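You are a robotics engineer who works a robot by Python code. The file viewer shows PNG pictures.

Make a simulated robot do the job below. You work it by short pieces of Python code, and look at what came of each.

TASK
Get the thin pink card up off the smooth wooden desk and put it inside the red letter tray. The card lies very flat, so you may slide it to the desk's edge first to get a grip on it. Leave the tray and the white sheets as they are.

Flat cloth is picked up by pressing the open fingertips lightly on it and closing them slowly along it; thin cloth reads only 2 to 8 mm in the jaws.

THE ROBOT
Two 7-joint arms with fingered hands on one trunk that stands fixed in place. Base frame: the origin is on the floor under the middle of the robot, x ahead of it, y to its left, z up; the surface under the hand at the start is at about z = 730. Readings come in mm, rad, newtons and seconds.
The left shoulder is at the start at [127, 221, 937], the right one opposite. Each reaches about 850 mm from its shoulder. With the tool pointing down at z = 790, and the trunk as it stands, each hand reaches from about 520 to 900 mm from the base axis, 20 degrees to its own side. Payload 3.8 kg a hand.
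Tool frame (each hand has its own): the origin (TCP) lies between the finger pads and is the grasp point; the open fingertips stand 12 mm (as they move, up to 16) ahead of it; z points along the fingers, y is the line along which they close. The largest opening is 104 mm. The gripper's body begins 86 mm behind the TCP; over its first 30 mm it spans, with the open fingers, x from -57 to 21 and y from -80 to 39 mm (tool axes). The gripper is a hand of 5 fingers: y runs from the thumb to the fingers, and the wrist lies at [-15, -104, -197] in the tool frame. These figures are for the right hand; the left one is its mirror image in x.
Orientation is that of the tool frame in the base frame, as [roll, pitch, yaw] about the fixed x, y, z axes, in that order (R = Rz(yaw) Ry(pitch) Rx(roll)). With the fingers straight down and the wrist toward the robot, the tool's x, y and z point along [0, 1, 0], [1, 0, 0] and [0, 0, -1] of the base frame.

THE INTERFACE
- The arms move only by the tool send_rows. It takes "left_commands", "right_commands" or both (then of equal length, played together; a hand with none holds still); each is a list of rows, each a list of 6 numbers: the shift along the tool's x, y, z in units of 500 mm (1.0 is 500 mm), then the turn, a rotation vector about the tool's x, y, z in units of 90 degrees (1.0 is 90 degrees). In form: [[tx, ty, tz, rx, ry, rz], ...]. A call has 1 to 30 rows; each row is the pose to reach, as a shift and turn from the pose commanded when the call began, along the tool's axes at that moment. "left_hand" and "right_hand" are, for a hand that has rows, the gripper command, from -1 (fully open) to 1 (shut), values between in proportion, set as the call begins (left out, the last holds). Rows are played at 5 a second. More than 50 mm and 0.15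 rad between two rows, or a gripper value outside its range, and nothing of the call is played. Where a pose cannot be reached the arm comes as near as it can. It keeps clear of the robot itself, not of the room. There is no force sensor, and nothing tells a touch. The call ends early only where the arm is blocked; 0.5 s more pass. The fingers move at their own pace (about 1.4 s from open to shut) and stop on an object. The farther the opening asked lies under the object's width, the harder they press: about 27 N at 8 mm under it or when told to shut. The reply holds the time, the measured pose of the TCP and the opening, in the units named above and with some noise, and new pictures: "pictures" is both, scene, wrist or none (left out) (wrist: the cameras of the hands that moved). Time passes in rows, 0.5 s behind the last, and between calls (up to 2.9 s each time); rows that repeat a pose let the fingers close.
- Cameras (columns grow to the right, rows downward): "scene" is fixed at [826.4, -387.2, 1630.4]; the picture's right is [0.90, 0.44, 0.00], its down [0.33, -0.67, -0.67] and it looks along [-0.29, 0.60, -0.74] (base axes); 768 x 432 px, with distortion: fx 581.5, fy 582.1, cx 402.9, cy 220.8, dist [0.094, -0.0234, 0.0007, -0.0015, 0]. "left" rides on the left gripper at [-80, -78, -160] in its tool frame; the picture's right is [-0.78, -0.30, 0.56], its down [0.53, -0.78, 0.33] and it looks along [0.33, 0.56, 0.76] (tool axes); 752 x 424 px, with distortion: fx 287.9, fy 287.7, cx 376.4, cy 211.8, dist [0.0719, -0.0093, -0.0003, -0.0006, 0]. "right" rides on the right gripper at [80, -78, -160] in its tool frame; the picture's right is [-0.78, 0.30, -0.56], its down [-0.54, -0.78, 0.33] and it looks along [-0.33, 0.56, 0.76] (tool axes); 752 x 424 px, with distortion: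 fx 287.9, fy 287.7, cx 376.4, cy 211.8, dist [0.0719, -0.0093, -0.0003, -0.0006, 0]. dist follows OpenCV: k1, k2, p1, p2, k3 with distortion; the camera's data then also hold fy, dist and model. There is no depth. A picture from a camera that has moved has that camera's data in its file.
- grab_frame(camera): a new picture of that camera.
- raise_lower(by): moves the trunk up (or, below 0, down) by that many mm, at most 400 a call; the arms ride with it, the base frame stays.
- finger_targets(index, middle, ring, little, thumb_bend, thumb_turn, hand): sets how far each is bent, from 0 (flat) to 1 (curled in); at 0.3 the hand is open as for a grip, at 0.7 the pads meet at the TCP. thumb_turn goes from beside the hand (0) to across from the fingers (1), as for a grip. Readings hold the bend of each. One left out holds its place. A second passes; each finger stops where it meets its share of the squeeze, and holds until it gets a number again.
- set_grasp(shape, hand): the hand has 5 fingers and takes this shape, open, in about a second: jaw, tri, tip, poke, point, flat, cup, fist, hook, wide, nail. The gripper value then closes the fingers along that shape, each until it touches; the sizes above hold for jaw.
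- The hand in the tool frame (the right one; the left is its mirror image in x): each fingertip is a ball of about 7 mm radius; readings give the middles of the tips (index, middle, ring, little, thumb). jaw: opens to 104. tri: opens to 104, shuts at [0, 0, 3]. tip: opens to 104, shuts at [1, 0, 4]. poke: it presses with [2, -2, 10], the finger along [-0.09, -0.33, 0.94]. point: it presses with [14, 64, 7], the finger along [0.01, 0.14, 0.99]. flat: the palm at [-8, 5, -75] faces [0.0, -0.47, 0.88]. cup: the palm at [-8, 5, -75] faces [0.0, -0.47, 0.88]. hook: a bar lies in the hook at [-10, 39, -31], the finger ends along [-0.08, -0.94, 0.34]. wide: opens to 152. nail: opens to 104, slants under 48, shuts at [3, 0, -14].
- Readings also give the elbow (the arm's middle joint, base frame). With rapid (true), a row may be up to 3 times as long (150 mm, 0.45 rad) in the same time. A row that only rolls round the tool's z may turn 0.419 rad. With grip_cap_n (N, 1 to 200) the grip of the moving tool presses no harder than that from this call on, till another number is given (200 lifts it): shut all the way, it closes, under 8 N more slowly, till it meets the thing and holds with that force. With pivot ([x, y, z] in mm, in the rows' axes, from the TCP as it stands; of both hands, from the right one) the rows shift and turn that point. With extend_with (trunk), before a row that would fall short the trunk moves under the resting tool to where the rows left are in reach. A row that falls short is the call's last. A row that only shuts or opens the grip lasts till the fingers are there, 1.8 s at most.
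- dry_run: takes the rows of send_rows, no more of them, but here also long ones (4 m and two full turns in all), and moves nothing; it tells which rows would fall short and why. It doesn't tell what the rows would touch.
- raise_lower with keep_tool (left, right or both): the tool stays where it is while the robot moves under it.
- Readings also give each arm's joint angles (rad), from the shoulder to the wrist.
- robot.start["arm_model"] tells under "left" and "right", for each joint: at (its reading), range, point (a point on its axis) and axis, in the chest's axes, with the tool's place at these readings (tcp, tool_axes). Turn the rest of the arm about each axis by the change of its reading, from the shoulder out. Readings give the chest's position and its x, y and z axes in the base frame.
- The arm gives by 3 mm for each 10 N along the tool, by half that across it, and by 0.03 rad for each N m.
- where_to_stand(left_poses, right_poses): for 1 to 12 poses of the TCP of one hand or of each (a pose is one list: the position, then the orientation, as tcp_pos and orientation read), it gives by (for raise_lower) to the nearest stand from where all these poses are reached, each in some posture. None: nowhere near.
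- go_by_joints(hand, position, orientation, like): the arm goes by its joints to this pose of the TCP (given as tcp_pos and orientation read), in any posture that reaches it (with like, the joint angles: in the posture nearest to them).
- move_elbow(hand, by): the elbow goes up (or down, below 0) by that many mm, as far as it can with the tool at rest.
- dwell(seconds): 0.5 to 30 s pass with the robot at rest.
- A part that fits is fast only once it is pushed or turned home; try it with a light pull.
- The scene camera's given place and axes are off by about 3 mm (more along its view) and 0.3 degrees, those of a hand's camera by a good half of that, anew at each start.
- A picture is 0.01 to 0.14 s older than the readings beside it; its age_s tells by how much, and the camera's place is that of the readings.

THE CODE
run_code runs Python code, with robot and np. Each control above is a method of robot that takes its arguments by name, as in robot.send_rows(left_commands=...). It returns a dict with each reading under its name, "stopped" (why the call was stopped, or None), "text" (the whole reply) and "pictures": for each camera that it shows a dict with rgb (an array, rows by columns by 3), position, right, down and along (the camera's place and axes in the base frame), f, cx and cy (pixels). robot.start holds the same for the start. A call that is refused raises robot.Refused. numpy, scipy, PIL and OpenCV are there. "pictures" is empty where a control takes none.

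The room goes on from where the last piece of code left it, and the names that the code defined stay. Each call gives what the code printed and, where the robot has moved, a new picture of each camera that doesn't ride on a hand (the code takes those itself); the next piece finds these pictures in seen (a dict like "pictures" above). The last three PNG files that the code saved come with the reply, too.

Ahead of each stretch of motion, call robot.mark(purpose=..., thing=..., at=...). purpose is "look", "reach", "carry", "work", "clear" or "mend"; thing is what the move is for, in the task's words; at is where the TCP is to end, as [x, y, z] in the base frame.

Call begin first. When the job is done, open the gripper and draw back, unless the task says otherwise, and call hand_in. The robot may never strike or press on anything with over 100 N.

Request:
begin()

```text
The code runs in /workdir/runs/start0.
time: 0.0
left_tcp_pos: [380.9, 317.0, 1091.2]
left_orientation: [3.141, 0.0, 1.571]
left_gripper_width: 103.5
left_shape: jaw
left_bend: [0.3, 0.3, 0.3, 0.3, 0.3, 0.97]
left_fingertips: [[-5.8, 58.3, 2.3], [12.0, 58.5, 4.1], [28.8, 60.0, -0.3], [43.1, 57.5, -19.3], [0.3, -59.2, 2.5]]
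left_joint angles: [0.888, 1.969, 0.571, 1.95, 2.077, -1.742, 0.574]
left_elbow: [91.7, 485.4, 1061.9]
right_tcp_pos: [431.3, -0.9, 1060.8]
right_orientation: [-3.141, 0.001, 1.57]
right_gripper_width: 103.6
right_shape: jaw
right_bend: [0.3, 0.3, 0.3, 0.3, 0.3, 0.97]
right_fingertips: [[6.1, 57.7, 2.7], [-11.4, 58.9, 4.6], [-28.2, 59.1, -0.8], [-43.8, 56.7, -19.3], [0.2, -58.6, 1.8]]
right_joint angles: [2.585, 0.38, -1.11, 1.808, 1.621, -2.011, 1.426]
right_elbow: [353.0, -305.8, 1102.8]
trunk travel left (down, up): [-50.0, 406.0]
chest position: [90.0, 0.0, 952.5]
chest axes: [[0.9097, 0.0, -0.4153], [0.0, 1.0, -0.0001], [0.4153, 0.0001, 0.9097]]
at 0 s; pictures: scene
```

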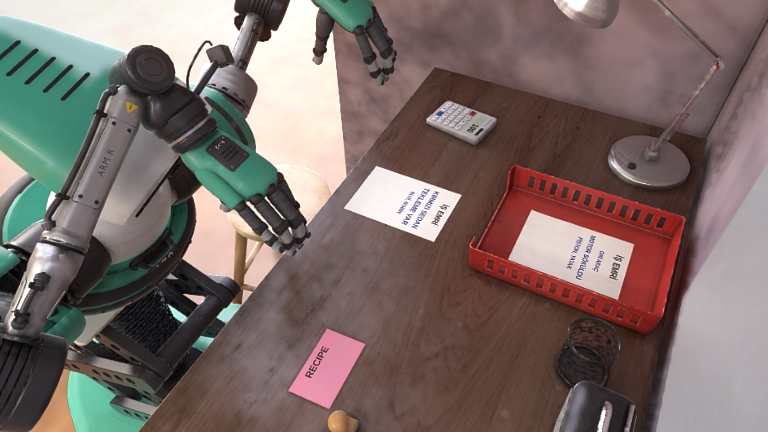

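```python
import numpy as np, cv2
from PIL import Image
print(robot.start.keys())
for k,v in robot.start.items():
    if k not in('pictures','text'): print(k,v)
for k,v in robot.start['pictures'].items():
    print(k,{a:b for a,b in v.items() if a!='rgb'})
P={}
for c in ['scene','left','right']:
    r=robot.grab_frame(camera=c)
    p=r['pictures'][c];P[c]=p
    print(c,{a:b for a,b in p.items() if a!='rgb'})
    Image.fromarray(p['rgb']).resize((p['rgb'].shape[1]*2,p['rgb'].shape[0]*2),Image.LANCZOS).save(c+'.png')
```

```text
dict_keys(['stopped', 'text', 'time', 'left_tcp_pos', 'left_orientation', 'left_gripper_width', 'left_shape', 'left_bend', 'left_fingertips', 'left_joint angles', 'left_elbow', 'right_tcp_pos', 'right_orientation', 'right_gripper_width', 'right_shape', 'right_bend', 'right_fingertips', 'right_joint angles', 'right_elbow', 'trunk travel left (down, up)', 'chest position', 'chest axes', 'pictures', 'arm_model'])
stopped None
time 0.0
left_tcp_pos [380.9, 317.0, 1091.2]
left_orientation [3.141, 0.0, 1.571]
left_gripper_width 103.5
left_shape jaw
left_bend [0.3, 0.3, 0.3, 0.3, 0.3, 0.97]
left_fingertips [[-5.8, 58.3, 2.3], [12.0, 58.5, 4.1], [28.8, 60.0, -0.3], [43.1, 57.5, -19.3], [0.3, -59.2, 2.5]]
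left_joint angles [0.888, 1.969, 0.571, 1.95, 2.077, -1.742, 0.574]
left_elbow [91.7, 485.4, 1061.9]
right_tcp_pos [431.3, -0.9, 1060.8]
right_orientation [-3.141, 0.001, 1.57]
right_gripper_width 103.6
right_shape jaw
right_bend [0.3, 0.3, 0.3, 0.3, 0.3, 0.97]
right_fingertips [[6.1, 57.7, 2.7], [-11.4, 58.9, 4.6], [-28.2, 59.1, -0.8], [-43.8, 56.7, -19.3], [0.2, -58.6, 1.8]]
right_joint angles [2.585, 0.38, -1.11, 1.808, 1.621, -2.011, 1.426]
right_elbow [353.0, -305.8, 1102.8]
trunk travel left (down, up) [-50.0, 406.0]
chest position [90.0, 0.0, 952.5]
chest axes [[0.9097, 0.0, -0.4153], [0.0, 1.0, -0.0001], [0.4153, 0.0001, 0.9097]]
arm_model {'left': {'at': [0.8882, 1.96908, 0.57037, 1.94866, 2.07694, -1.74131, 0.57352], 'range': [[-1.15192, 2.96706], [-0.40143, 2.56563], [-2.56563, 2.56563], [0.03491, 2.51327], [-2.86234, 2.86234], [-2.00713, 2.00713], [-3.00197, 3.00197]], 'point': [[39.6, 152.0, 0.2], [39.6, 221.0, 0.2], [13.2, 301.8, 21.6], [-44.0, 484.0, 100.2], [-25.0, 450.9, 202.4], [29.7, 331.6, 382.7], [78.1, 331.6, 356.5]], 'axis': [[0.0, -1.0, -0.0001], [0.6305, 0.0, 0.7762], [0.3011, -0.9217, -0.2446], [0.9426, 0.3265, -0.07], [-0.2453, 0.5348, -0.8086], [-0.2589, -0.8399, -0.477], [-0.8791, 0.0003, 0.4767]], 'slides': [False, False, False, False, False, False, False], 'tcp': [206.6, 316.6, 246.6], 'tool_axes': [[0.0003, 1.0, 0.0], [0.9097, -0.0003, 0.4152], [0.4152, -0.0002, -0.9097]]}, 'right': {'at': [2.58536, 0.37996, -1.1102, 1.80816, 1.62159, -2.0101, 1.42646], 'range': [[-1.15192, 2.96706], [-0.40143, 2.56563], [-2.56563, 2.56563], [0.03491, 2.51327], [-2.86234, 2.86234], [-2.00713, 2.00713], [-3.00197, 3.00197]], 'point': [[39.6, -152.2, 0.1], [39.6, -221.2, 0.1], [82.6, -253.7, 69.2], [176.8, -304.9, 245.8], [156.7, -215.8, 305.3], [87.2, -16.0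, 376.0], [135.6, -16.0, 349.8]], 'axis': [[0.0, -1.0, -0.0001], [0.8494, 0.0001, -0.5278], [0.4902, -0.3709, 0.7888], [-0.8479, -0.4128, 0.3328], [-0.3118, 0.8958, 0.3169], [0.4714, -0.1437, 0.8701], [0.8793, -0.0002, -0.4764]], 'slides': [False, False, False, False, False, False, False], 'tcp': [264.2, -1.0, 239.9], 'tool_axes': [[0.0001, 1.0, -0.0002], [0.9096, 0.0, 0.4155], [0.4155, -0.0002, -0.9096]]}}
scene {'position': array([ 826.4, -387.2, 1630.4]), 'right': array([0.898, 0.44 , 0.   ]), 'down': array([ 0.3265, -0.6663, -0.6704]), 'along': array([-0.295,  0.602, -0.742]), 'f': 581.5, 'cx': 402.9, 'cy': 220.8, 'fy': 582.1, 'dist': array([ 0.094 , -0.0234,  0.0007, -0.0015,  0.    ]), 'model': 'radial', 'age_s': 0.029}
right {'position': array([ 353.1,   79.8, 1221.2]), 'right': array([ 0.2959, -0.7757,  0.5574]), 'down': array([-0.7765, -0.5352, -0.3325]), 'along': array([ 0.5563, -0.3345, -0.7607]), 'f': 287.9, 'cx': 376.4, 'cy': 211.8, 'fy': 287.7, 'dist': array([ 0.0719, -0.0093, -0.0003, -0.0006,  0.    ]), 'model': 'radial', 'age_s': 0.028}
left {'position': array([ 304.3,  235.3, 1252.6]), 'right': array([-0.2975, -0.7764, -0.5556]), 'down': array([-0.7759,  0.5356, -0.3331]), 'along': array([ 0.5563,  0.332 , -0.7618]), 'f': 287.9, 'cx': 376.4, 'cy': 211.8, 'fy': 287.7, 'dist': array([ 0.0719, -0.0093, -0.0003, -0.0006,  0.    ]), 'model': 'radial', 'age_s': 0.019}
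scene {'position': array([ 826.4, -387.2, 1630.4]), 'right': array([0.898, 0.44 , 0.   ]), 'down': array([ 0.3265, -0.6663, -0.6704]), 'along': array([-0.295,  0.602, -0.742]), 'f': 581.5, 'cx': 402.9, 'cy': 220.8, 'fy': 582.1, 'dist': array([ 0.094 , -0.0234,  0.0007, -0.0015,  0.    ]), 'model': 'radial', 'age_s': 0.029}
left {'position': array([ 304.3,  235.3, 1252.6]), 'right': array([-0.2975, -0.7764, -0.5556]), 'down': array([-0.7759,  0.5356, -0.3331]), 'along': array([ 0.5563,  0.332 , -0.7618]), 'f': 287.9, 'cx': 376.4, 'cy': 211.8, 'fy': 287.7, 'dist': array([ 0.0719, -0.0093, -0.0003, -0.0006,  0.    ]), 'model': 'radial', 'age_s': 0.019}
right {'position': array([ 353.1,   79.8, 1221.2]), 'right': array([ 0.2959, -0.7757,  0.5574]), 'down': array([-0.7765, -0.5352, -0.3325]), 'along': array([ 0.5563, -0.3345, -0.7607]), 'f': 287.9, 'cx': 376.4, 'cy': 211.8, 'fy': 287.7, 'dist': array([ 0.0719, -0.0093, -0.0003, -0.0006,  0.    ]), 'model': 'radial', 'age_s': 0.028}
at 0 s; pictures: scene.png, left.png, right.png
```

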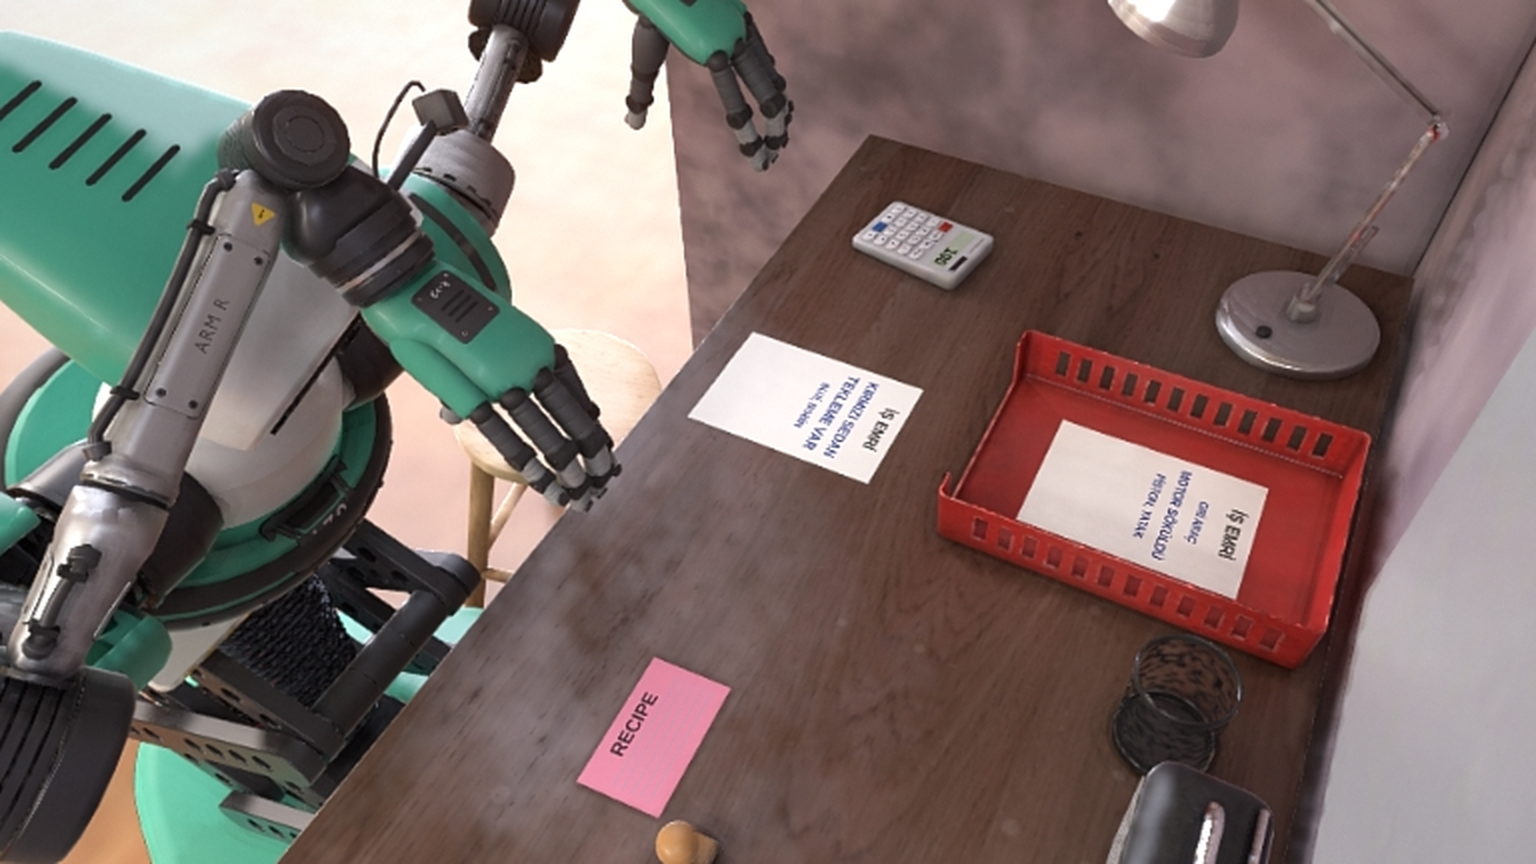

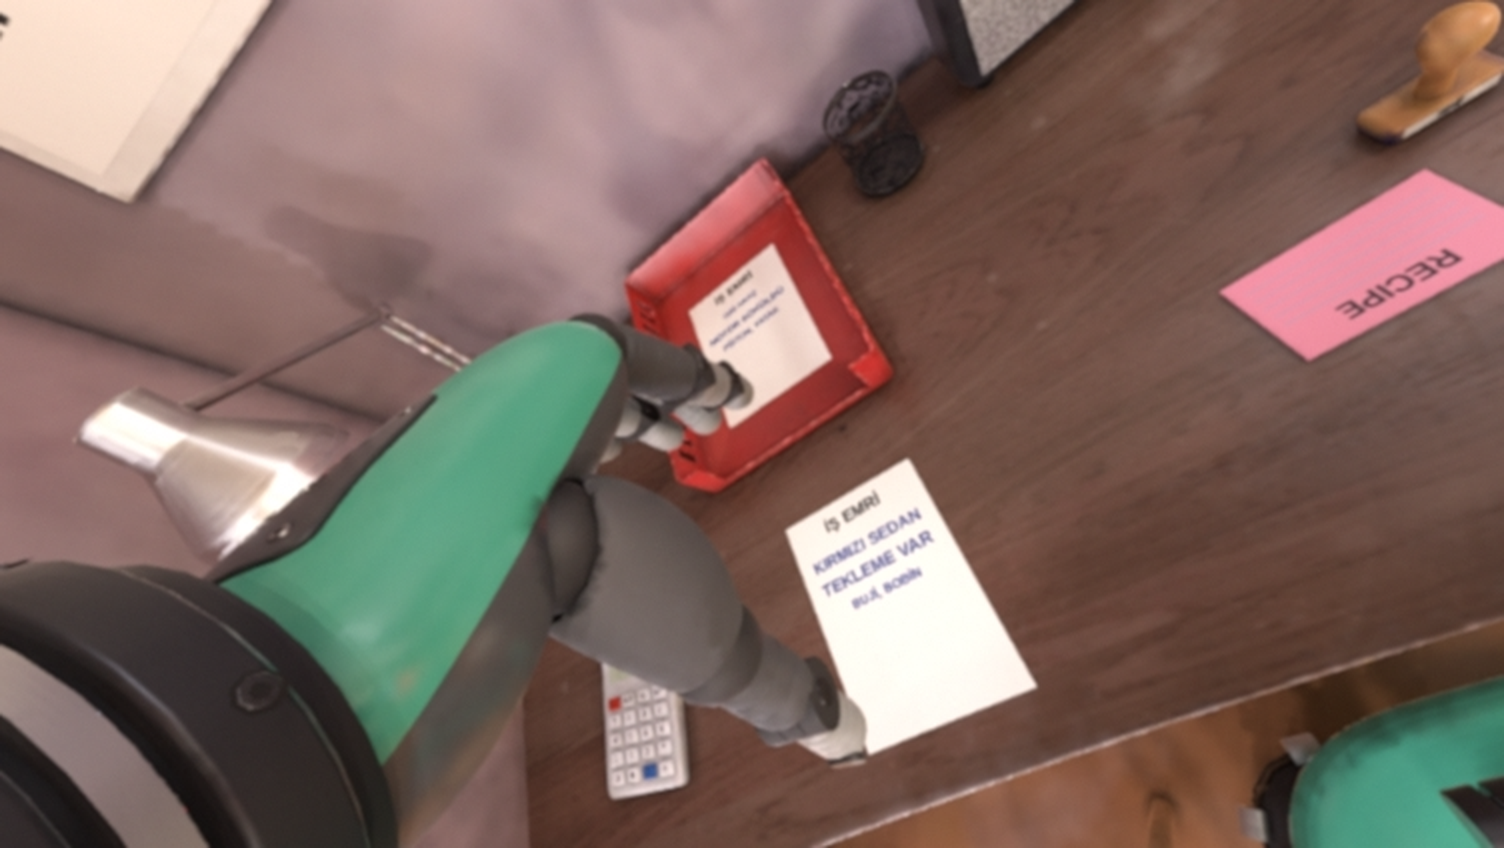

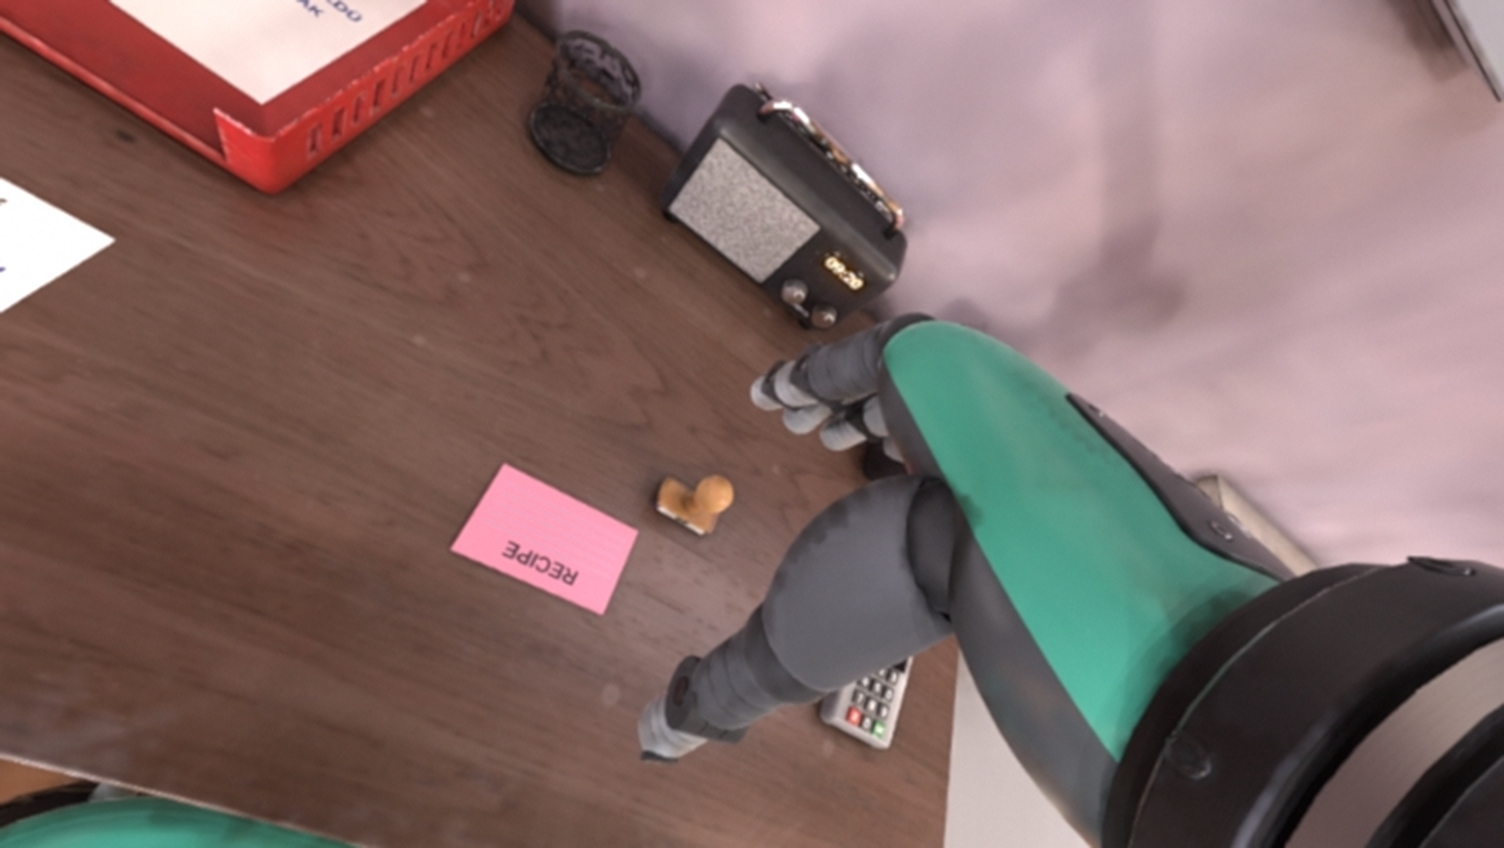

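```python
from scipy.spatial.transform import Rotation as Rot
from scipy.optimize import least_squares
def K(p): return np.array([[p['f'],0,p['cx']],[0,p['fy'],p['cy']],[0,0,1]])
def ray(p,uv):
    n=cv2.undistortPointsIter(np.array([[uv]],float),K(p),np.array(p['dist'],float),None,None,(cv2.TERM_CRITERIA_COUNT|cv2.TERM_CRITERIA_EPS,100,1e-9))[0,0]
    d=n[0]*p['right']+n[1]*p['down']+p['along'];return d/np.linalg.norm(d)
def onz(p,uv,z):
    d=ray(p,uv);return p['position']+d*(z-p['position'][2])/d[2]
def proj(p,X):
    X=np.atleast_2d(np.array(X,float))-p['position'];Xc=np.stack([X@p['right'],X@p['down'],X@p['along']],1)
    return cv2.projectPoints(Xc,np.zeros(3),np.zeros(3),K(p),np.array(p['dist'],float))[0][:,0]
def tri(obs):
    A=np.zeros((3,3));b=np.zeros(3)
    for p,uv in obs:
        d=ray(p,uv);M=np.eye(3)-np.outer(d,d);A+=M;b+=M@p['position']
    X=np.linalg.solve(A,b)
    return X,[np.round(proj(p,X)[0]-uv,1) for p,uv in obs]
def pinkmask(rgb):
    r,g,b=[rgb[...,i].astype(int) for i in range(3)]
    m=((r>190)&(r-g>45)&(b-g>12)&(b>125)).astype(np.uint8)
    m=cv2.morphologyEx(m,cv2.MORPH_CLOSE,np.ones((5,5)))
    n,l,s,c=cv2.connectedComponentsWithStats(m)
    i=1+np.argmax(s[1:,4]);return (l==i).astype(np.uint8)
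def crop(p,box,s,name):
    im=Image.fromarray(p['rgb']).crop(box);im.resize((im.width*s,im.height*s),Image.BICUBIC).save(name)
def h(u,v): return ((u+.5)/2-.5,(v+.5)/2-.5)
np.set_printoptions(precision=1,suppress=True)
S,L,R_=P['scene'],P['left'],P['right']
cs={'nl':[(S,h(654,657)),(L,h(1309,361)),(R_,h(450,549))],
'fl':[(S,h(731,687)),(L,h(1219,292)),(R_,h(504,463))],
'fr':[(S,h(659,817)),(L,h(1426,168)),(R_,h(638,531))],
'nr':[(S,h(577,782)),(R_,h(603,614))],
'sheet_fr':[(S,h(868,484)),(L,h(908,459)),(R_,h(115,240))],
'sheet_nr':[(S,h(688,417)),(L,h(1037,686))],
'sheet_fl':[(S,h(924,389)),(L,h(786,531))],
'traysheet_nr':[(S,h(1015,520)),(L,h(832,358)),(R_,h(262,104))],
'traysheet_fr':[(S,h(1239,599)),(L,h(774,243))],
'traysheet_fl':[(S,h(1268,489)),(L,h(688,311))],
'traysheet_nl':[(S,h(1063,420)),(L,h(730,427))],
'tray_top_nr':[(S,h(940,490)),(R_,h(272,138))],
'tray_top_fr':[(S,h(1324,633)),(L,h(764,159))],
'tray_top_fl':[(S,h(1369,435)),(L,h(627,280))],
'stamp_top':[(S,h(677,843)),(R_,h(714,494))],
}
for k,o in cs.items():
    X,e=tri(o);print(k,X,e,[onz(p,uv,730)[:2] for p,uv in o])
for p,pts in [(S,[(870,135),(690,358),(440,660),(280,862)]),(L,[(830,845),(1200,716),(1500,620)]),(R_,[(0,756),(200,800),(380,843)])]:
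    print([onz(p,h(*q),730) for q in pts])
```

```text
nl [458.6  54.4 728.8] [array([-0.1, -0.8]), array([-2.9,  1.4]), array([2.8, 1. ])] [array([460.1,  52.5]), array([458.2,  51.3]), array([458. ,  58.5])]
fl [535.4  57.2 730.2] [array([-0. , -0.8]), array([-2.2,  1.4]), array([2.4, 0.9])] [array([536.1,  55.9]), array([535.8,  53.9]), array([535. ,  61.1])]
fr [539.8 -71.1 730.7] [array([-0.3, -0.7]), array([-3.9,  2.4]), array([2.1, 0.8])] [array([540.5, -71.6]), array([540.2, -75.8]), array([539.4, -67. ])]
nr [463.5 -72.5 724.7] [array([ 0.7, -0.2]), array([0.2, 0.6])] [array([464.8, -75.1]), array([463.1, -70.1])]
sheet_fr [547.1 326.3 725.1] [array([ 0.2, -1.1]), array([-0.8,  0.9]), array([5., 2.])] [array([549.5, 319.6]), array([545.8, 323.3]), array([544.4, 328.5])]
sheet_nr [336.2 324.2 724.3] [array([-0.3,  0.1]), array([-0.5, -0.2])] [array([339.7, 320.3]), array([335.4, 322.8])]
sheet_fl [547.9 473.7 725.8] [array([ 0.1, -0.1]), array([ 0.1, -0. ])] [array([549.2, 469.5]), array([546.1, 472. ])]
traysheet_nr [697.3 344.7 730.8] [array([ 0.5, -1.6]), array([-0.4,  1. ]), array([4.2, 2.6])] [array([697.6, 341.1]), array([699.6, 343. ]), array([697.6, 350.6])]
traysheet_fr [910.7 341.3 732.2] [array([-0.4,  0.4]), array([-0.4, -0.1])] [array([911.4, 344.2]), array([912.1, 340.9])]
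traysheet_fl [909.3 490.5 732.8] [array([ 1. , -1.2]), array([1.1, 0.1])] [array([908.5, 489.2]), array([915.9, 494.9])]
traysheet_nl [699.2 490.7 732.4] [array([ 0.5, -0.6]), array([0.6, 0.1])] [array([698.4, 491.1]), array([702.4, 493.5])]
tray_top_nr [632.8 294.7 794.1] [array([ 0.6, -0.9]), array([1.1, 1.7])] [array([617.6, 344.3]), array([676.3, 329.5])]
tray_top_fr [974.7 290.7 791.9] [array([-0.1,  0.1]), array([-0.1,  0. ])] [array([985.7, 341. ]), array([1064.5,  298. ])]
tray_top_fl [973.7 537.9 793.3] [array([ 0., -0.]), array([ 0., -0.])] [array([984.8, 607.6]), array([1066.1,  579.7])]
stamp_top [ 581.4 -101.1  785.7] [array([ 0.9, -0.4]), array([0.3, 0.8])] [array([564.2, -83.5]), array([ 611.8, -123.1])]
[array([299. , 886.2, 730. ]), array([296.5, 399.6, 730. ]), array([292.1, -31.3, 730. ]), array([ 296.3, -225.6,  730. ])]
[array([289.1, 533.8, 730. ]), array([289. , 241.8, 730. ]), array([289.8,  89.3, 730. ])]
[array([290.1, 174.5, 730. ]), array([292. ,  91.2, 730. ]), array([293.6,  -4.1, 730. ])]
at 0 s; pictures: none, as the robot has not moved
```

```python
def Rtool(yaw,pitch,up=True,roll=0):
    # z: heading yaw (deg), pitched down by pitch; up: fingers on top of the thumb
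    a,b=np.radians([yaw,pitch])
    z=np.array([np.cos(a)*np.cos(b),np.sin(a)*np.cos(b),-np.sin(b)])
    y=np.array([np.cos(a)*np.sin(b),np.sin(a)*np.sin(b),np.cos(b)])*(1 if up else -1)
    x=np.cross(y,z)
    return np.stack([x,y,z],1)@Rot.from_euler('z',roll,degrees=True).as_matrix()
def rpy(R): return [float(v) for v in Rot.from_matrix(R).as_euler('xyz')]
def pose(p,R): return [float(v) for v in p]+rpy(R)
r=robot.where_to_stand(left_poses=[pose([505,-7,741],Rtool(0,90))]);print(r)
def wts(l=None,r=None):
    kw={}
    if l: kw['left_poses']=l
    if r: kw['right_poses']=r
    o=robot.where_to_stand(**kw);return {k:v for k,v in o.items() if k not in('text','pictures','stopped')}
for up in (True,False):
  for y in (0,120,220):
    for yaw in (0,-30,-60,-85):
        print(up,y,yaw,[wts([pose([272,y,730],Rtool(yaw,pt,up))]) for pt in (0,20)])
```

```text
{'stopped': None, 'text': 'by: 0.0', 'by': 0.0, 'pictures': {}}
True 0 0 [{'by': None}, {'by': None}]
True 0 -30 [{'by': None}, {'by': 0.0}]
True 0 -60 [{'by': None}, {'by': None}]
True 0 -85 [{'by': 0.0}, {'by': 0.0}]
True 120 0 [{'by': None}, {'by': None}]
True 120 -30 [{'by': 0.0}, {'by': 100.0}]
True 120 -60 [{'by': 0.0}, {'by': 0.0}]
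True 120 -85 [{'by': 0.0}, {'by': 0.0}]
True 220 0 [{'by': 0.0}, {'by': 0.0}]
True 220 -30 [{'by': 0.0}, {'by': 0.0}]
True 220 -60 [{'by': 0.0}, {'by': 0.0}]
True 220 -85 [{'by': 0.0}, {'by': 0.0}]
False 0 0 [{'by': None}, {'by': 200.0}]
False 0 -30 [{'by': 100.0}, {'by': 200.0}]
False 0 -60 [{'by': 200.0}, {'by': 200.0}]
False 0 -85 [{'by': 100.0}, {'by': 200.0}]
False 120 0 [{'by': 100.0}, {'by': 200.0}]
False 120 -30 [{'by': None}, {'by': 200.0}]
False 120 -60 [{'by': 100.0}, {'by': 200.0}]
False 120 -85 [{'by': 100.0}, {'by': 200.0}]
False 220 0 [{'by': 200.0}, {'by': 200.0}]
False 220 -30 [{'by': 200.0}, {'by': 200.0}]
False 220 -60 [{'by': 100.0}, {'by': 200.0}]
False 220 -85 [{'by': 100.0}, {'by': 100.0}]
at 0 s; pictures: scene
```

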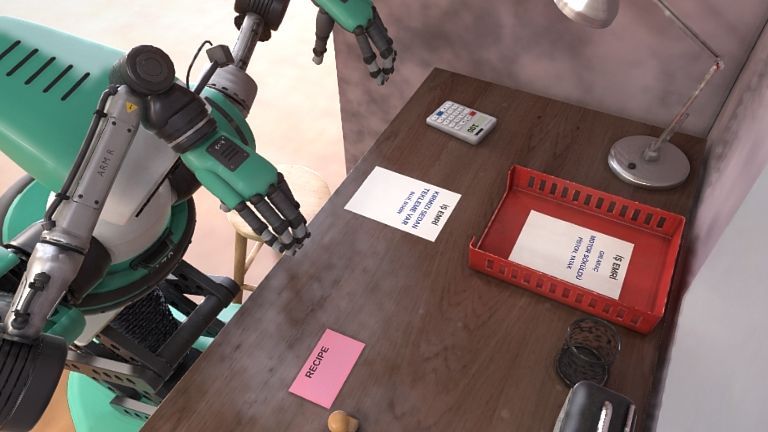

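```python
AM=robot.start['arm_model']
def chestT(rd): return np.array(rd['chest position']),np.array(rd['chest axes']).T
C0=chestT(robot.start)
def fk(hand,q,C=None,pts=False):
    m=AM[hand];C=C or C0
    R=np.eye(3);t=np.zeros(3);J=[]
    for i in range(7):
        a=np.array(m['axis'][i]);p=np.array(m['point'][i])
        J.append((C[0]+C[1]@(R@p+t),C[1]@R@a))
        Ri=Rot.from_rotvec(a/np.linalg.norm(a)*(q[i]-m['at'][i])).as_matrix()
        t=R@(p-Ri@p)+t;R=R@Ri
    p=C[0]+C[1]@(R@np.array(m['tcp'])+t);Rt=C[1]@R@np.array(m['tool_axes']).T
    return (p,Rt,J) if pts else (p,Rt)
print(fk('left',AM['left']['at'],pts=True))
def ik(hand,p,R,q0,C=None,w=0.5):
    rg=np.array(AM[hand]['range']);q0=np.clip(q0,rg[:,0]+1e-3,rg[:,1]-1e-3)
    def f(q):
        a,b=fk(hand,q,C);return np.r_[a-p,200*Rot.from_matrix(b@R.T).as_rotvec(),w*(q-q0)]
    s=least_squares(f,q0,bounds=(rg[:,0],rg[:,1]),max_nfev=60)
    return s.x,np.linalg.norm(s.fun[:6])
for z in (420,460,500): print(z,[onz(S,h(*q),z) for q in [(590,328),(660,385),(455,440),(520,480)]])
crop(S,(120,130,360,432),4,'a.png')
np.set_printoptions(precision=2,suppress=True)
rng=np.random.default_rng(0)
def allik(hand,p,R,C=None,n=14):
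    rg=np.array(AM[hand]['range']);out=[]
    for i in range(n):
        q,e=ik(hand,np.array(p,float),R,rng.uniform(rg[:,0],rg[:,1])*0.7,C,w=0.05)
        if e<1: out.append(q)
    for q in sorted(out,key=lambda q:q[0]):
        J=fk(hand,q,C,True)[2];print('  ',q,'el',J[3][0].round(),'wr',J[5][0].round())
for nm,p,R in [('pinch',[272,150,730],Rtool(-45,10)),('slide0',[505,-7,741],Rtool(-45,60)),('slide1',[320,130,741],Rtool(-45,60)),('place',[760,400,790],Rtool(0,45))]:
    print(nm);allik('left',p,R)
```

```text
(array([ 380.4,  316.6, 1091. ]), array([[ 0.,  1., -0.],
       [ 1., -0., -0.],
       [-0., -0., -1.]]), [(array([126.1, 152. , 936.2]), array([-0., -1.,  0.])), (array([126.1, 221. , 936.2]), array([0.9, 0. , 0.4])), (array([111. , 301.8, 966.6]), array([ 0.2, -0.9, -0.3])), (array([  91.6,  484. , 1061.9]), array([ 0.8,  0.3, -0.5])), (array([ 151.3,  450.9, 1147. ]), array([-0.6,  0.5, -0.6])), (array([ 276. ,  331.6, 1288.3]), array([-0.4, -0.8, -0.3])), (array([ 309.1,  331.6, 1244.3]), array([-0.6,  0. ,  0.8]))])
420 [array([-55.7, 660.4, 420. ]), array([103.2, 601.7, 420. ]), array([-95.6, 383.4, 420. ]), array([ 27.5, 362.3, 420. ])]
460 [array([-26.6, 625.8, 460. ]), array([127.1, 569. , 460. ]), array([-65.2, 357.9, 460. ]), array([ 53.9, 337.6, 460. ])]
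500 [array([  2.6, 591.2, 500. ]), array([151. , 536.3, 500. ]), array([-34.7, 332.4, 500. ]), array([ 80.3, 312.8, 500. ])]
pinch
   [-0.9   0.21  0.27  2.37 -0.4   1.25  0.75] el [-143.  289.  841.] wr [132. 311. 661.]
   [-0.84  0.    0.33  2.37 -0.56  1.34  0.93] el [-144.  231.  822.] wr [132. 311. 661.]
   [-0.83 -0.02  0.34  2.37 -0.58  1.35  0.96] el [-143.  223.  819.] wr [132. 311. 661.]
   [-0.77 -0.18  0.39  2.37  2.46 -1.44 -2.06] el [-133.  180.  805.] wr [132. 311. 661.]
   [-0.73 -0.28  0.43  2.37 -0.74  1.51  1.15] el [-123.  152.  797.] wr [132. 311. 661.]
   [-0.66 -0.4   0.49  2.37  2.33 -1.59 -1.9 ] el [-105.  120.  786.] wr [132. 311. 661.]
   [-0.66 -0.4   0.49  2.37  2.33 -1.59 -1.9 ] el [-105.  120.  786.] wr [132. 311. 661.]
   [ 0.11  1.62 -1.24  2.37  0.71  1.47 -0.51] el [131. 514. 921.] wr [132. 311. 661.]
   [ 0.61  1.62 -1.73  2.37  0.7   1.45 -0.49] el [124. 514. 920.] wr [132. 311. 661.]
   [ 0.79  1.62 -1.9   2.37  0.69  1.45 -0.48] el [122. 514. 920.] wr [132. 311. 661.]
slide0
   [ 0.39 -0.02 -0.31  2.41 -2.7   1.29  2.78] el [143. 205. 644.] wr [382. 137. 860.]
   [ 0.45  0.14 -0.36  2.41  0.48 -1.22 -0.21] el [159. 252. 646.] wr [382. 137. 860.]
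   [ 0.5   0.28 -0.4   2.41  0.5  -1.16 -0.09] el [174. 290. 655.] wr [382. 137. 860.]
   [ 0.52  0.32 -0.42  2.41  0.51 -1.14 -0.05] el [179. 301. 659.] wr [382. 137. 860.]
   [ 0.64  0.53 -0.53  2.41  0.52 -1.03  0.17] el [206. 357. 689.] wr [382. 137. 860.]
   [ 1.22  0.95 -1.09  2.41  0.43 -0.78  0.78] el [271. 444. 812.] wr [382. 137. 860.]
   [ 1.87  1.01 -1.73  2.41  0.25 -0.66  1.25] el [303. 453. 909.] wr [382. 137. 860.]
   [ 2.1   0.98 -1.96  2.41  0.16 -0.64  1.44] el [312. 448. 944.] wr [382. 137. 860.]
slide1
place
   [-0.82  1.9   0.94  1.62 -0.38 -0.37  2.12] el [242. 490. 957.] wr [547. 415. 856.]
   [ 0.82  0.74 -0.04  1.62  0.63 -0.54  0.13] el [235. 418. 748.] wr [547. 415. 856.]
   [ 0.83  0.53  0.13  1.62 -2.49  0.66  3.  ] el [251. 372. 717.] wr [547. 415. 856.]
   [ 0.85  0.91 -0.21  1.62  0.56 -0.46  0.4 ] el [228. 448. 781.] wr [547. 415. 856.]
   [ 0.86  0.39  0.24  1.62  0.63 -0.74 -0.3 ] el [264. 338. 705.] wr [547. 415. 856.]
   [ 0.87  0.35  0.27  1.62  0.63 -0.76 -0.34] el [268. 329. 703.] wr [547. 415. 856.]
   [ 0.99  0.06  0.51  1.62  0.54 -0.92 -0.66] el [303. 253. 704.] wr [547. 415. 856.]
   [ 1.    1.12 -0.52  1.62  0.36 -0.37  0.84] el [224. 477. 831.] wr [547. 415. 856.]
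   [ 1.09  1.17 -0.67  1.62  0.27 -0.35  1.  ] el [225. 483. 848.] wr [547. 415. 856.]
   [ 1.09 -0.09  0.67  1.62 -2.67  0.99  2.31] el [325. 213. 720.] wr [547. 415. 856.]
   [ 1.35  1.25 -1.02  1.63  0.08 -0.33  1.33] el [227. 491. 879.] wr [547. 415. 856.]
   [ 1.42  1.27 -1.1   1.63  0.04 -0.33  1.4 ] el [228. 492. 886.] wr [547. 415. 856.]
   [ 1.58  1.28 -1.3   1.63 -0.05 -0.33  1.54] el [230. 493. 899.] wr [547. 415. 856.]
   [ 2.38 -0.24  2.27  1.63  2.86  1.12  0.99] el [ 401.  174. 1027.] wr [547. 415. 856.]
at 0 s; pictures: a.png
```

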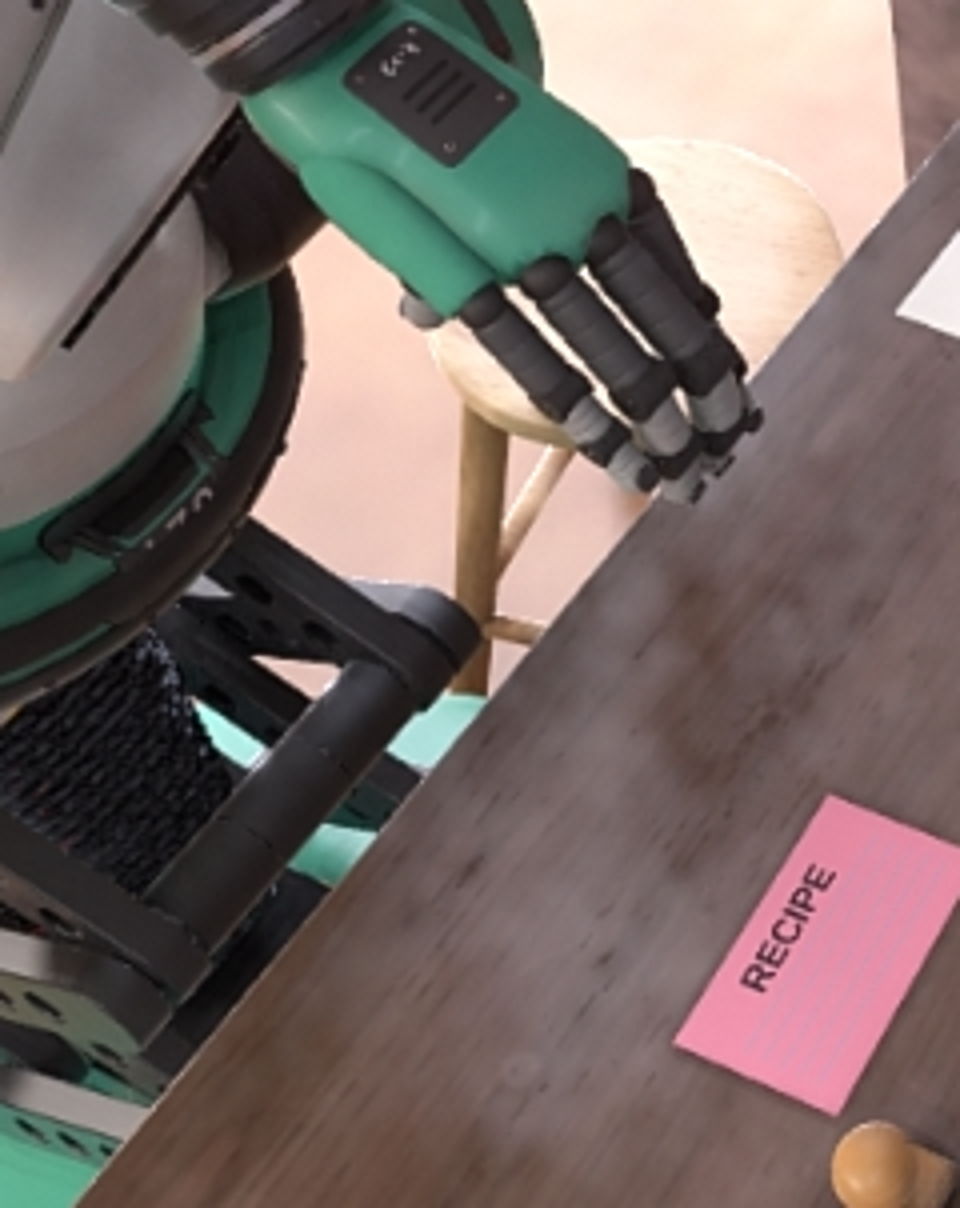

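```python
for Y in (120,160,200):
  sl=[pose([499,18,741],Rtool(2,90)),pose([415,(18+Y)/2,741],Rtool(-43,90)),pose([330,Y,741],Rtool(-88,90))]
  for yaw in (-30,-45):
    pn=[pose([268,Y+10,730],Rtool(yaw,5)),pose([268-40,Y+40,730],Rtool(yaw,5)),pose([268,Y+10,800],Rtool(yaw,20))]
    pl=[pose([740,400,800],Rtool(0,40))]
    print(Y,yaw,wts(sl),wts(pn),wts(pl),wts(sl+pn),wts(sl+pn+pl))
def rows_to(p0,R0,poses):
    return [[float(v) for v in np.r_[R0.T@(np.array(p,float)-p0)/500,Rot.from_matrix(R0.T@R).as_rotvec()/(np.pi/2)]] for p,R in poses]
def cur(rd,h='left'): return np.array(rd[h+'_tcp_pos']),Rot.from_euler('xyz',rd[h+'_orientation']).as_matrix()
p0,R0=cur(robot.start)
print(robot.dry_run(left_commands=rows_to(p0,R0,[([480,150,850],Rtool(0,90)),([499,18,741],Rtool(2,90)),([330,160,741],Rtool(-88,90))]))['text'])
for dz in (100,150,200,250):
  for dx in (0,-60):
    C=(C0[0]+[dx,0,dz],C0[1]);sh=C[0]+C[1]@np.array([39.6,221,0])
    o=[]
    for p,R in [([499,18,741],Rtool(2,90)),([415,90,741],Rtool(-43,90)),([330,160,741],Rtool(-88,90)),([268,170,730],Rtool(-40,5)),([228,200,730],Rtool(-40,5)),([740,400,800],Rtool(0,40))]:
        o.append(np.linalg.norm(np.array(p)+R@np.array([15,-104,-197])-sh))
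    print(dz,dx,np.round(o))
for e in (0.1,0.4,0.8,2.3,2.5):
    q=np.array(AM['left']['at']);q[3]=e;J=fk('left',q,pts=True)[2];print(e,np.linalg.norm(J[5][0]-J[1][0]))
```

```text
120 -30 {'by': 100.0} {'by': 100.0} {'by': 0.0} {'by': 100.0} {'by': 100.0}
120 -45 {'by': 100.0} {'by': 100.0} {'by': 0.0} {'by': 100.0} {'by': 100.0}
160 -30 {'by': 100.0} {'by': 100.0} {'by': 0.0} {'by': 100.0} {'by': 100.0}
160 -45 {'by': 100.0} {'by': 100.0} {'by': 0.0} {'by': 100.0} {'by': 100.0}
200 -30 {'by': 100.0} {'by': 100.0} {'by': 0.0} {'by': 100.0} {'by': 100.0}
200 -45 {'by': 100.0} {'by': 100.0} {'by': 0.0} {'by': 100.0} {'by': 100.0}
left hand would fall short: row 3 (row 3: joint 4 at its end (1 is at the shoulder); short by 149.0 mm and 1.047 rad; the last pose is in reach with the trunk moved by 50.0 mm; with extend_with the robot looks for a place from which the rows are in reach)
left fingertips at the last pose, as now bent (base frame): [[326.0, 101.0, 738.0], [343.0, 101.0, 737.0], [360.0, 101.0, 741.0], [375.0, 104.0, 760.0], [328.0, 219.0, 739.0]]
100 0 [344. 249. 241. 403. 414. 480.]
100 -60 [393. 304. 295. 407. 411. 531.]
150 0 [362. 272. 265. 452. 461. 502.]
150 -60 [408. 323. 316. 455. 459. 550.]
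200 0 [385. 302. 296. 501. 510. 527.]
200 -60 [429. 349. 342. 504. 508. 574.]
250 0 [413. 337. 331. 550. 558. 556.]
250 -60 [454. 380. 373. 553. 556. 601.]
0.1 622.2236265773778
0.4 619.4656721598847
0.8 594.2777156469982
2.3 308.9684417793336
2.5 253.89662777764275
at 0 s; pictures: scene
```

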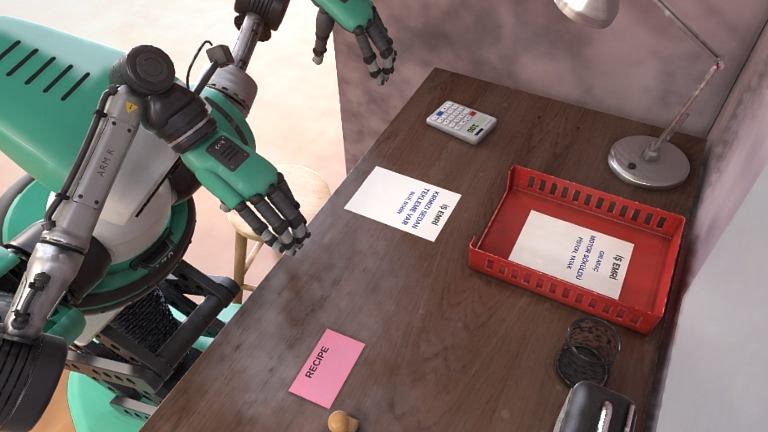

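```python
robot.mark(purpose="reach",thing="pink card",at=[499,18,743])
rd=robot.raise_lower(by=100,keep_tool="left");print(rd['text'])
```

```text
time: 2.2
left_tcp_pos: [381.6, 317.0, 1089.4]
left_orientation: [-3.14, 0.0, 1.571]
left_gripper_width: 103.5
left_shape: jaw
left_bend: [0.3, 0.3, 0.3, 0.3, 0.3, 0.97]
left_fingertips: [[-5.8, 58.3, 2.3], [12.0, 58.5, 4.1], [28.8, 60.0, -0.3], [43.1, 57.5, -19.3], [0.3, -59.2, 2.5]]
left_joint angles: [0.85, 1.529, 0.265, 2.255, 1.682, -1.77, 0.689]
left_elbow: [104.7, 513.4, 1074.1]
right_tcp_pos: [431.3, 0.2, 1159.8]
right_orientation: [-3.138, 0.003, 1.57]
right_gripper_width: 103.6
right_shape: jaw
right_bend: [0.3, 0.3, 0.3, 0.3, 0.3, 0.97]
right_fingertips: [[6.1, 57.7, 2.7], [-11.4, 58.9, 4.6], [-28.2, 59.1, -0.8], [-43.8, 56.7, -19.3], [0.2, -58.6, 1.8]]
right_joint angles: [2.246, 0.36, -1.084, 1.777, 1.445, -2.009, 1.339]
right_elbow: [331.8, -298.4, 1189.5]
trunk travel left (down, up): [-150.0, 306.0]
chest position: [41.0, 0.7, 1071.0]
chest axes: [[0.9696, -0.0001, -0.2446], [0.0, 1.0, -0.0001], [0.2446, 0.0001, 0.9696]]
at 2 s; pictures: scene
```

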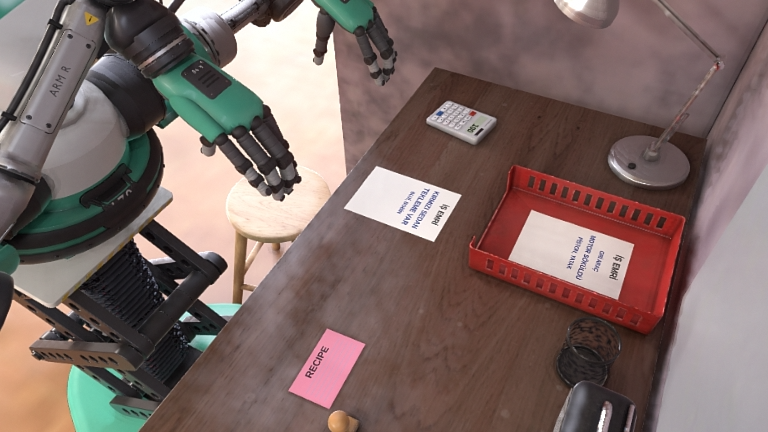

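```python
from scipy.spatial.transform import Slerp
C1=chestT(rd)
def bez(pts,t):
    pts=[np.array(p,float) for p in pts]
    while len(pts)>1: pts=[a*(1-t)+b*t for a,b in zip(pts[:-1],pts[1:])]
    return pts[0]
def path(pts,Ra,Rb,n,ease=True,rt=None):
    sl=Slerp([0,1],Rot.from_matrix([Ra,Rb]));o=[]
    for i in range(1,n+1):
        t=i/n
        if ease: t=0.35*t+0.65*(3*t*t-2*t**3)
        o.append((bez(pts,t),sl(min(1,max(0,rt(t) if rt else t))).as_matrix()))
    return o
def steps(p0,R0,ps):
    a=[(p0,R0)]+list(ps)
    return max(np.linalg.norm(a[i+1][0]-a[i][0]) for i in range(len(ps))),max(Rot.from_matrix(a[i][1].T@a[i+1][1]).magnitude() for i in range(len(ps)))
p0,R0=cur(rd)
seq=path([p0,[470,290,830],[499,18,790]],R0,Rtool(2,90),4,False)+[(np.array([499,18,743]),Rtool(2,90))]
seq+=path([[499,18,743],[330,170,743]],Rtool(2,90),Rtool(-88,90),5,False)
seq+=path([[330,170,743],[320,180,800],[215,220,790],[225,215,730]],Rtool(-88,90),Rtool(-35,5),6,False)
seq+=[(np.array([268,180,730]),Rtool(-35,5)),(np.array([268,180,780]),Rtool(-35,15))]
seq+=path([[268,180,780],[300,230,900],[600,400,900],[730,410,805]],Rtool(-35,15),Rtool(0,40),6,False)
print(robot.dry_run(left_commands=rows_to(p0,R0,seq))['text'])
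q=np.array(rd['left_joint angles'])
for p,R in seq:
    q,e=ik('left',p,R,q,C1);J=fk('left',q,C1,True)[2];print(p.round(),q,round(e,1),'el',J[3][0].round(),'wr',J[5][0].round())

def edgefit(p,a,b,chan,half=3.0,n=25,trim=0.15):
    # subpixel edge points between pixel ends a,b
    from scipy.ndimage import map_coordinates
    a,b=np.array(a,float),np.array(b,float);d=(b-a)/np.linalg.norm(b-a);nn=np.array([-d[1],d[0]]);s=np.arange(-half,half+.01,.25);o=[]
    for t in np.linspace(trim,1-trim,n):
        c=a+(b-a)*t;pp=c+s[:,None]*nn;v=map_coordinates(chan,[pp[:,1],pp[:,0]],order=1)
        g=np.abs(np.diff(v));g=np.maximum(g-0.4*g.max(),0);o.append(c+nn*np.sum(g*(s[1:]+s[:-1])/2)/g.sum())
    return np.array(o)
def cardcorners(p,cs0):
    ch=p['rgb'][...,0].astype(float);ls=[]
    for i in range(4):
        e=edgefit(p,cs0[i],cs0[(i+1)%4],ch);vx,vy,x,y=cv2.fitLine(e.astype(np.float32),cv2.DIST_HUBER,0,.01,.01).ravel();ls.append(np.cross([x,y,1],[x+vx,y+vy,1]))
    o=[np.cross(ls[i-1],ls[i]) for i in range(4)];return np.array([v[:2]/v[2] for v in o])
S1=seen['scene']
cS=cardcorners(S1,[h(654,657),h(731,687),h(659,817),h(577,782)])
cR=cardcorners(R_,[h(450,549),h(504,463),h(638,531),h(603,614)])
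for z in (725,730):
  for p,c in((S1,cS),(R_,cR)):
    X=np.array([onz(p,u,z) for u in c]);print(z,X[:,:2].ravel(),np.linalg.norm(X-np.roll(X,1,0),axis=1))
for i in range(4): print(tri([(S1,cS[i]),(R_,cR[i])]))
```

```text
left hand would fall short: row 14, 15, 16, 17, 18, 19, 20, 21, 22, 23, 24 (row 14: joint 3, 5 at its end (1 is at the shoulder); short by 14.0 mm and 0.157 rad; another posture of the arm reaches the last pose; with extend_with the robot looks for a place from which the rows are in reach)
left fingertips at the last pose, as now bent (base frame): [[769.0, 403.0, 850.0], [771.0, 420.0, 850.0], [768.0, 437.0, 854.0], [752.0, 452.0, 863.0], [694.0, 409.0, 761.0]]
[422. 288. 973.] [ 0.49  1.29  0.26  2.43  1.28 -1.67  0.76] 0.0 el [125. 504. 996.] wr [ 318.  302. 1171.]
[455. 229. 885.] [ 0.65  1.04 -0.25  2.43  0.85 -1.67  0.84] 0.0 el [167. 469. 931.] wr [ 351.  242. 1082.]
[481. 139. 824.] [ 0.79  0.72 -0.65  2.31  0.48 -1.73  0.93] 0.0 el [219. 401. 876.] wr [ 376.  151. 1021.]
[499.  18. 790.] [ 0.92  0.36 -0.93  2.04  0.23 -1.77  1.03] 0.0 el [269. 302. 852.] wr [394.  29. 987.]
[499  18 743] [ 0.85  0.39 -0.98  1.99  0.17 -1.66  1.06] 0.0 el [252. 310. 841.] wr [394.  29. 940.]
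[465.  48. 743.] [ 0.79  0.63 -0.94  2.18  0.36 -1.46  0.83] 0.0 el [223. 375. 856.] wr [369.  92. 940.]
[431.  79. 743.] [ 0.74  0.88 -0.89  2.3   0.61 -1.22  0.56] 0.0 el [192. 432. 890.] wr [353. 150. 940.]
[398. 109. 743.] [ 0.7   1.12 -0.85  2.36  0.93 -0.99  0.18] 0.0 el [162. 474. 937.] wr [345. 201. 940.]
[364. 140. 743.] [ 0.66  1.3  -0.82  2.37  1.32 -0.87 -0.32] 0.0 el [137. 498. 980.] wr [342. 243. 940.]
[330. 170. 743.] [ 0.63  1.44 -0.79  2.36  1.67 -0.89 -0.85] 0.0 el [ 121.  508. 1014.] wr [341. 275. 940.]
[318. 177. 766.] [ 0.77  1.76 -1.09  2.45  2.2  -0.46 -1.38] 0.0 el [  76.  513. 1094.] wr [291. 322. 934.]
[296. 187. 778.] [ 1.28  1.95 -1.8   2.48  2.83 -0.46 -2.19] 0.0 el [   6.  504. 1097.] wr [232. 360. 905.]
[270. 198. 780.] [ 1.75  2.22 -2.4   2.42  2.86 -0.71 -2.44] 0.0 el [ -83.  466. 1050.] wr [171. 383. 857.]
[246. 208. 773.] [ 1.86  2.45 -2.57  2.33  2.86 -0.95 -2.52] 20.7 el [-135.  419. 1027.] wr [122. 399. 821.]
[229. 214. 756.] [ 1.91  2.57 -2.57  2.25  2.86 -1.13 -2.46] 67.4 el [-153.  394. 1015.] wr [100. 421. 807.]
[225. 215. 730.] [ 1.97  2.57 -2.57  2.16  2.86 -1.21 -2.4 ] 124.9 el [-150.  394. 1000.] wr [104. 440. 795.]
[268 180 730] [ 1.98  2.57 -2.57  2.29  2.86 -1.01 -2.36] 137.3 el [-150.  394.  999.] wr [125. 409. 818.]
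[268 180 780] [ 1.95  2.57 -2.57  2.4   2.86 -0.89 -2.32] 89.7 el [-152.  394. 1007.] wr [131. 384. 838.]
[304. 214. 830.] [ 2.1   2.57 -2.57  2.42  2.86 -0.73 -2.19] 64.3 el [-141.  394.  973.] wr [165. 379. 852.]
[373. 260. 861.] [ 2.29  2.57 -2.56  2.41  2.86 -0.48 -2.07] 37.4 el [-120.  394.  932.] wr [204. 383. 872.]
[462. 310. 873.] [ 2.5   2.49 -2.57  2.32  2.86 -0.25 -1.98] 14.1 el [-79. 411. 902.] wr [250. 401. 887.]
[560. 357. 867.] [ 2.29  1.73 -2.57  2.04  1.67  0.56 -0.36] 0.0 el [  64.  513. 1026.] wr [345. 417. 882.]
[653. 393. 844.] [ 2.13  1.31 -2.49  1.71  2.    0.69 -0.32] 0.0 el [ 176.  499. 1067.] wr [435. 431. 875.]
[730. 410. 805.] [ 1.93  0.99 -2.42  1.35  2.21  0.69 -0.27] 0.0 el [ 258.  455. 1059.] wr [512. 425. 852.]
725 [457.62  55.13 534.39  57.47 538.42 -70.71 461.37 -73.02] [128.21  76.81 128.25  77.09]
725 [458.97  58.37 537.11  61.11 541.48 -68.56 463.63 -71.31] [129.76  78.19 129.74  77.89]
730 [459.65  52.68 536.01  55.01 540.01 -72.46 463.39 -74.76] [127.5   76.39 127.54  76.66]
730 [457.9   58.58 535.26  61.3  539.58 -67.06 462.52 -69.79] [128.45  77.41 128.44  77.1 ]
(array([458.12,  57.07, 723.77]), [array([ 0.9, -0.4]), array([0.4, 1. ])])
(array([535.6 ,  59.39, 725.06]), [array([ 1.1, -0.6]), array([0.5, 1.2])])
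(array([539.9 , -69.63, 725.81]), [array([ 1.1, -0.4]), array([0.3, 0.9])])
(array([462.56, -72.2 , 725.35]), [array([ 0.8, -0.2]), array([0.3, 0.8])])
at 2 s; pictures: scene
```

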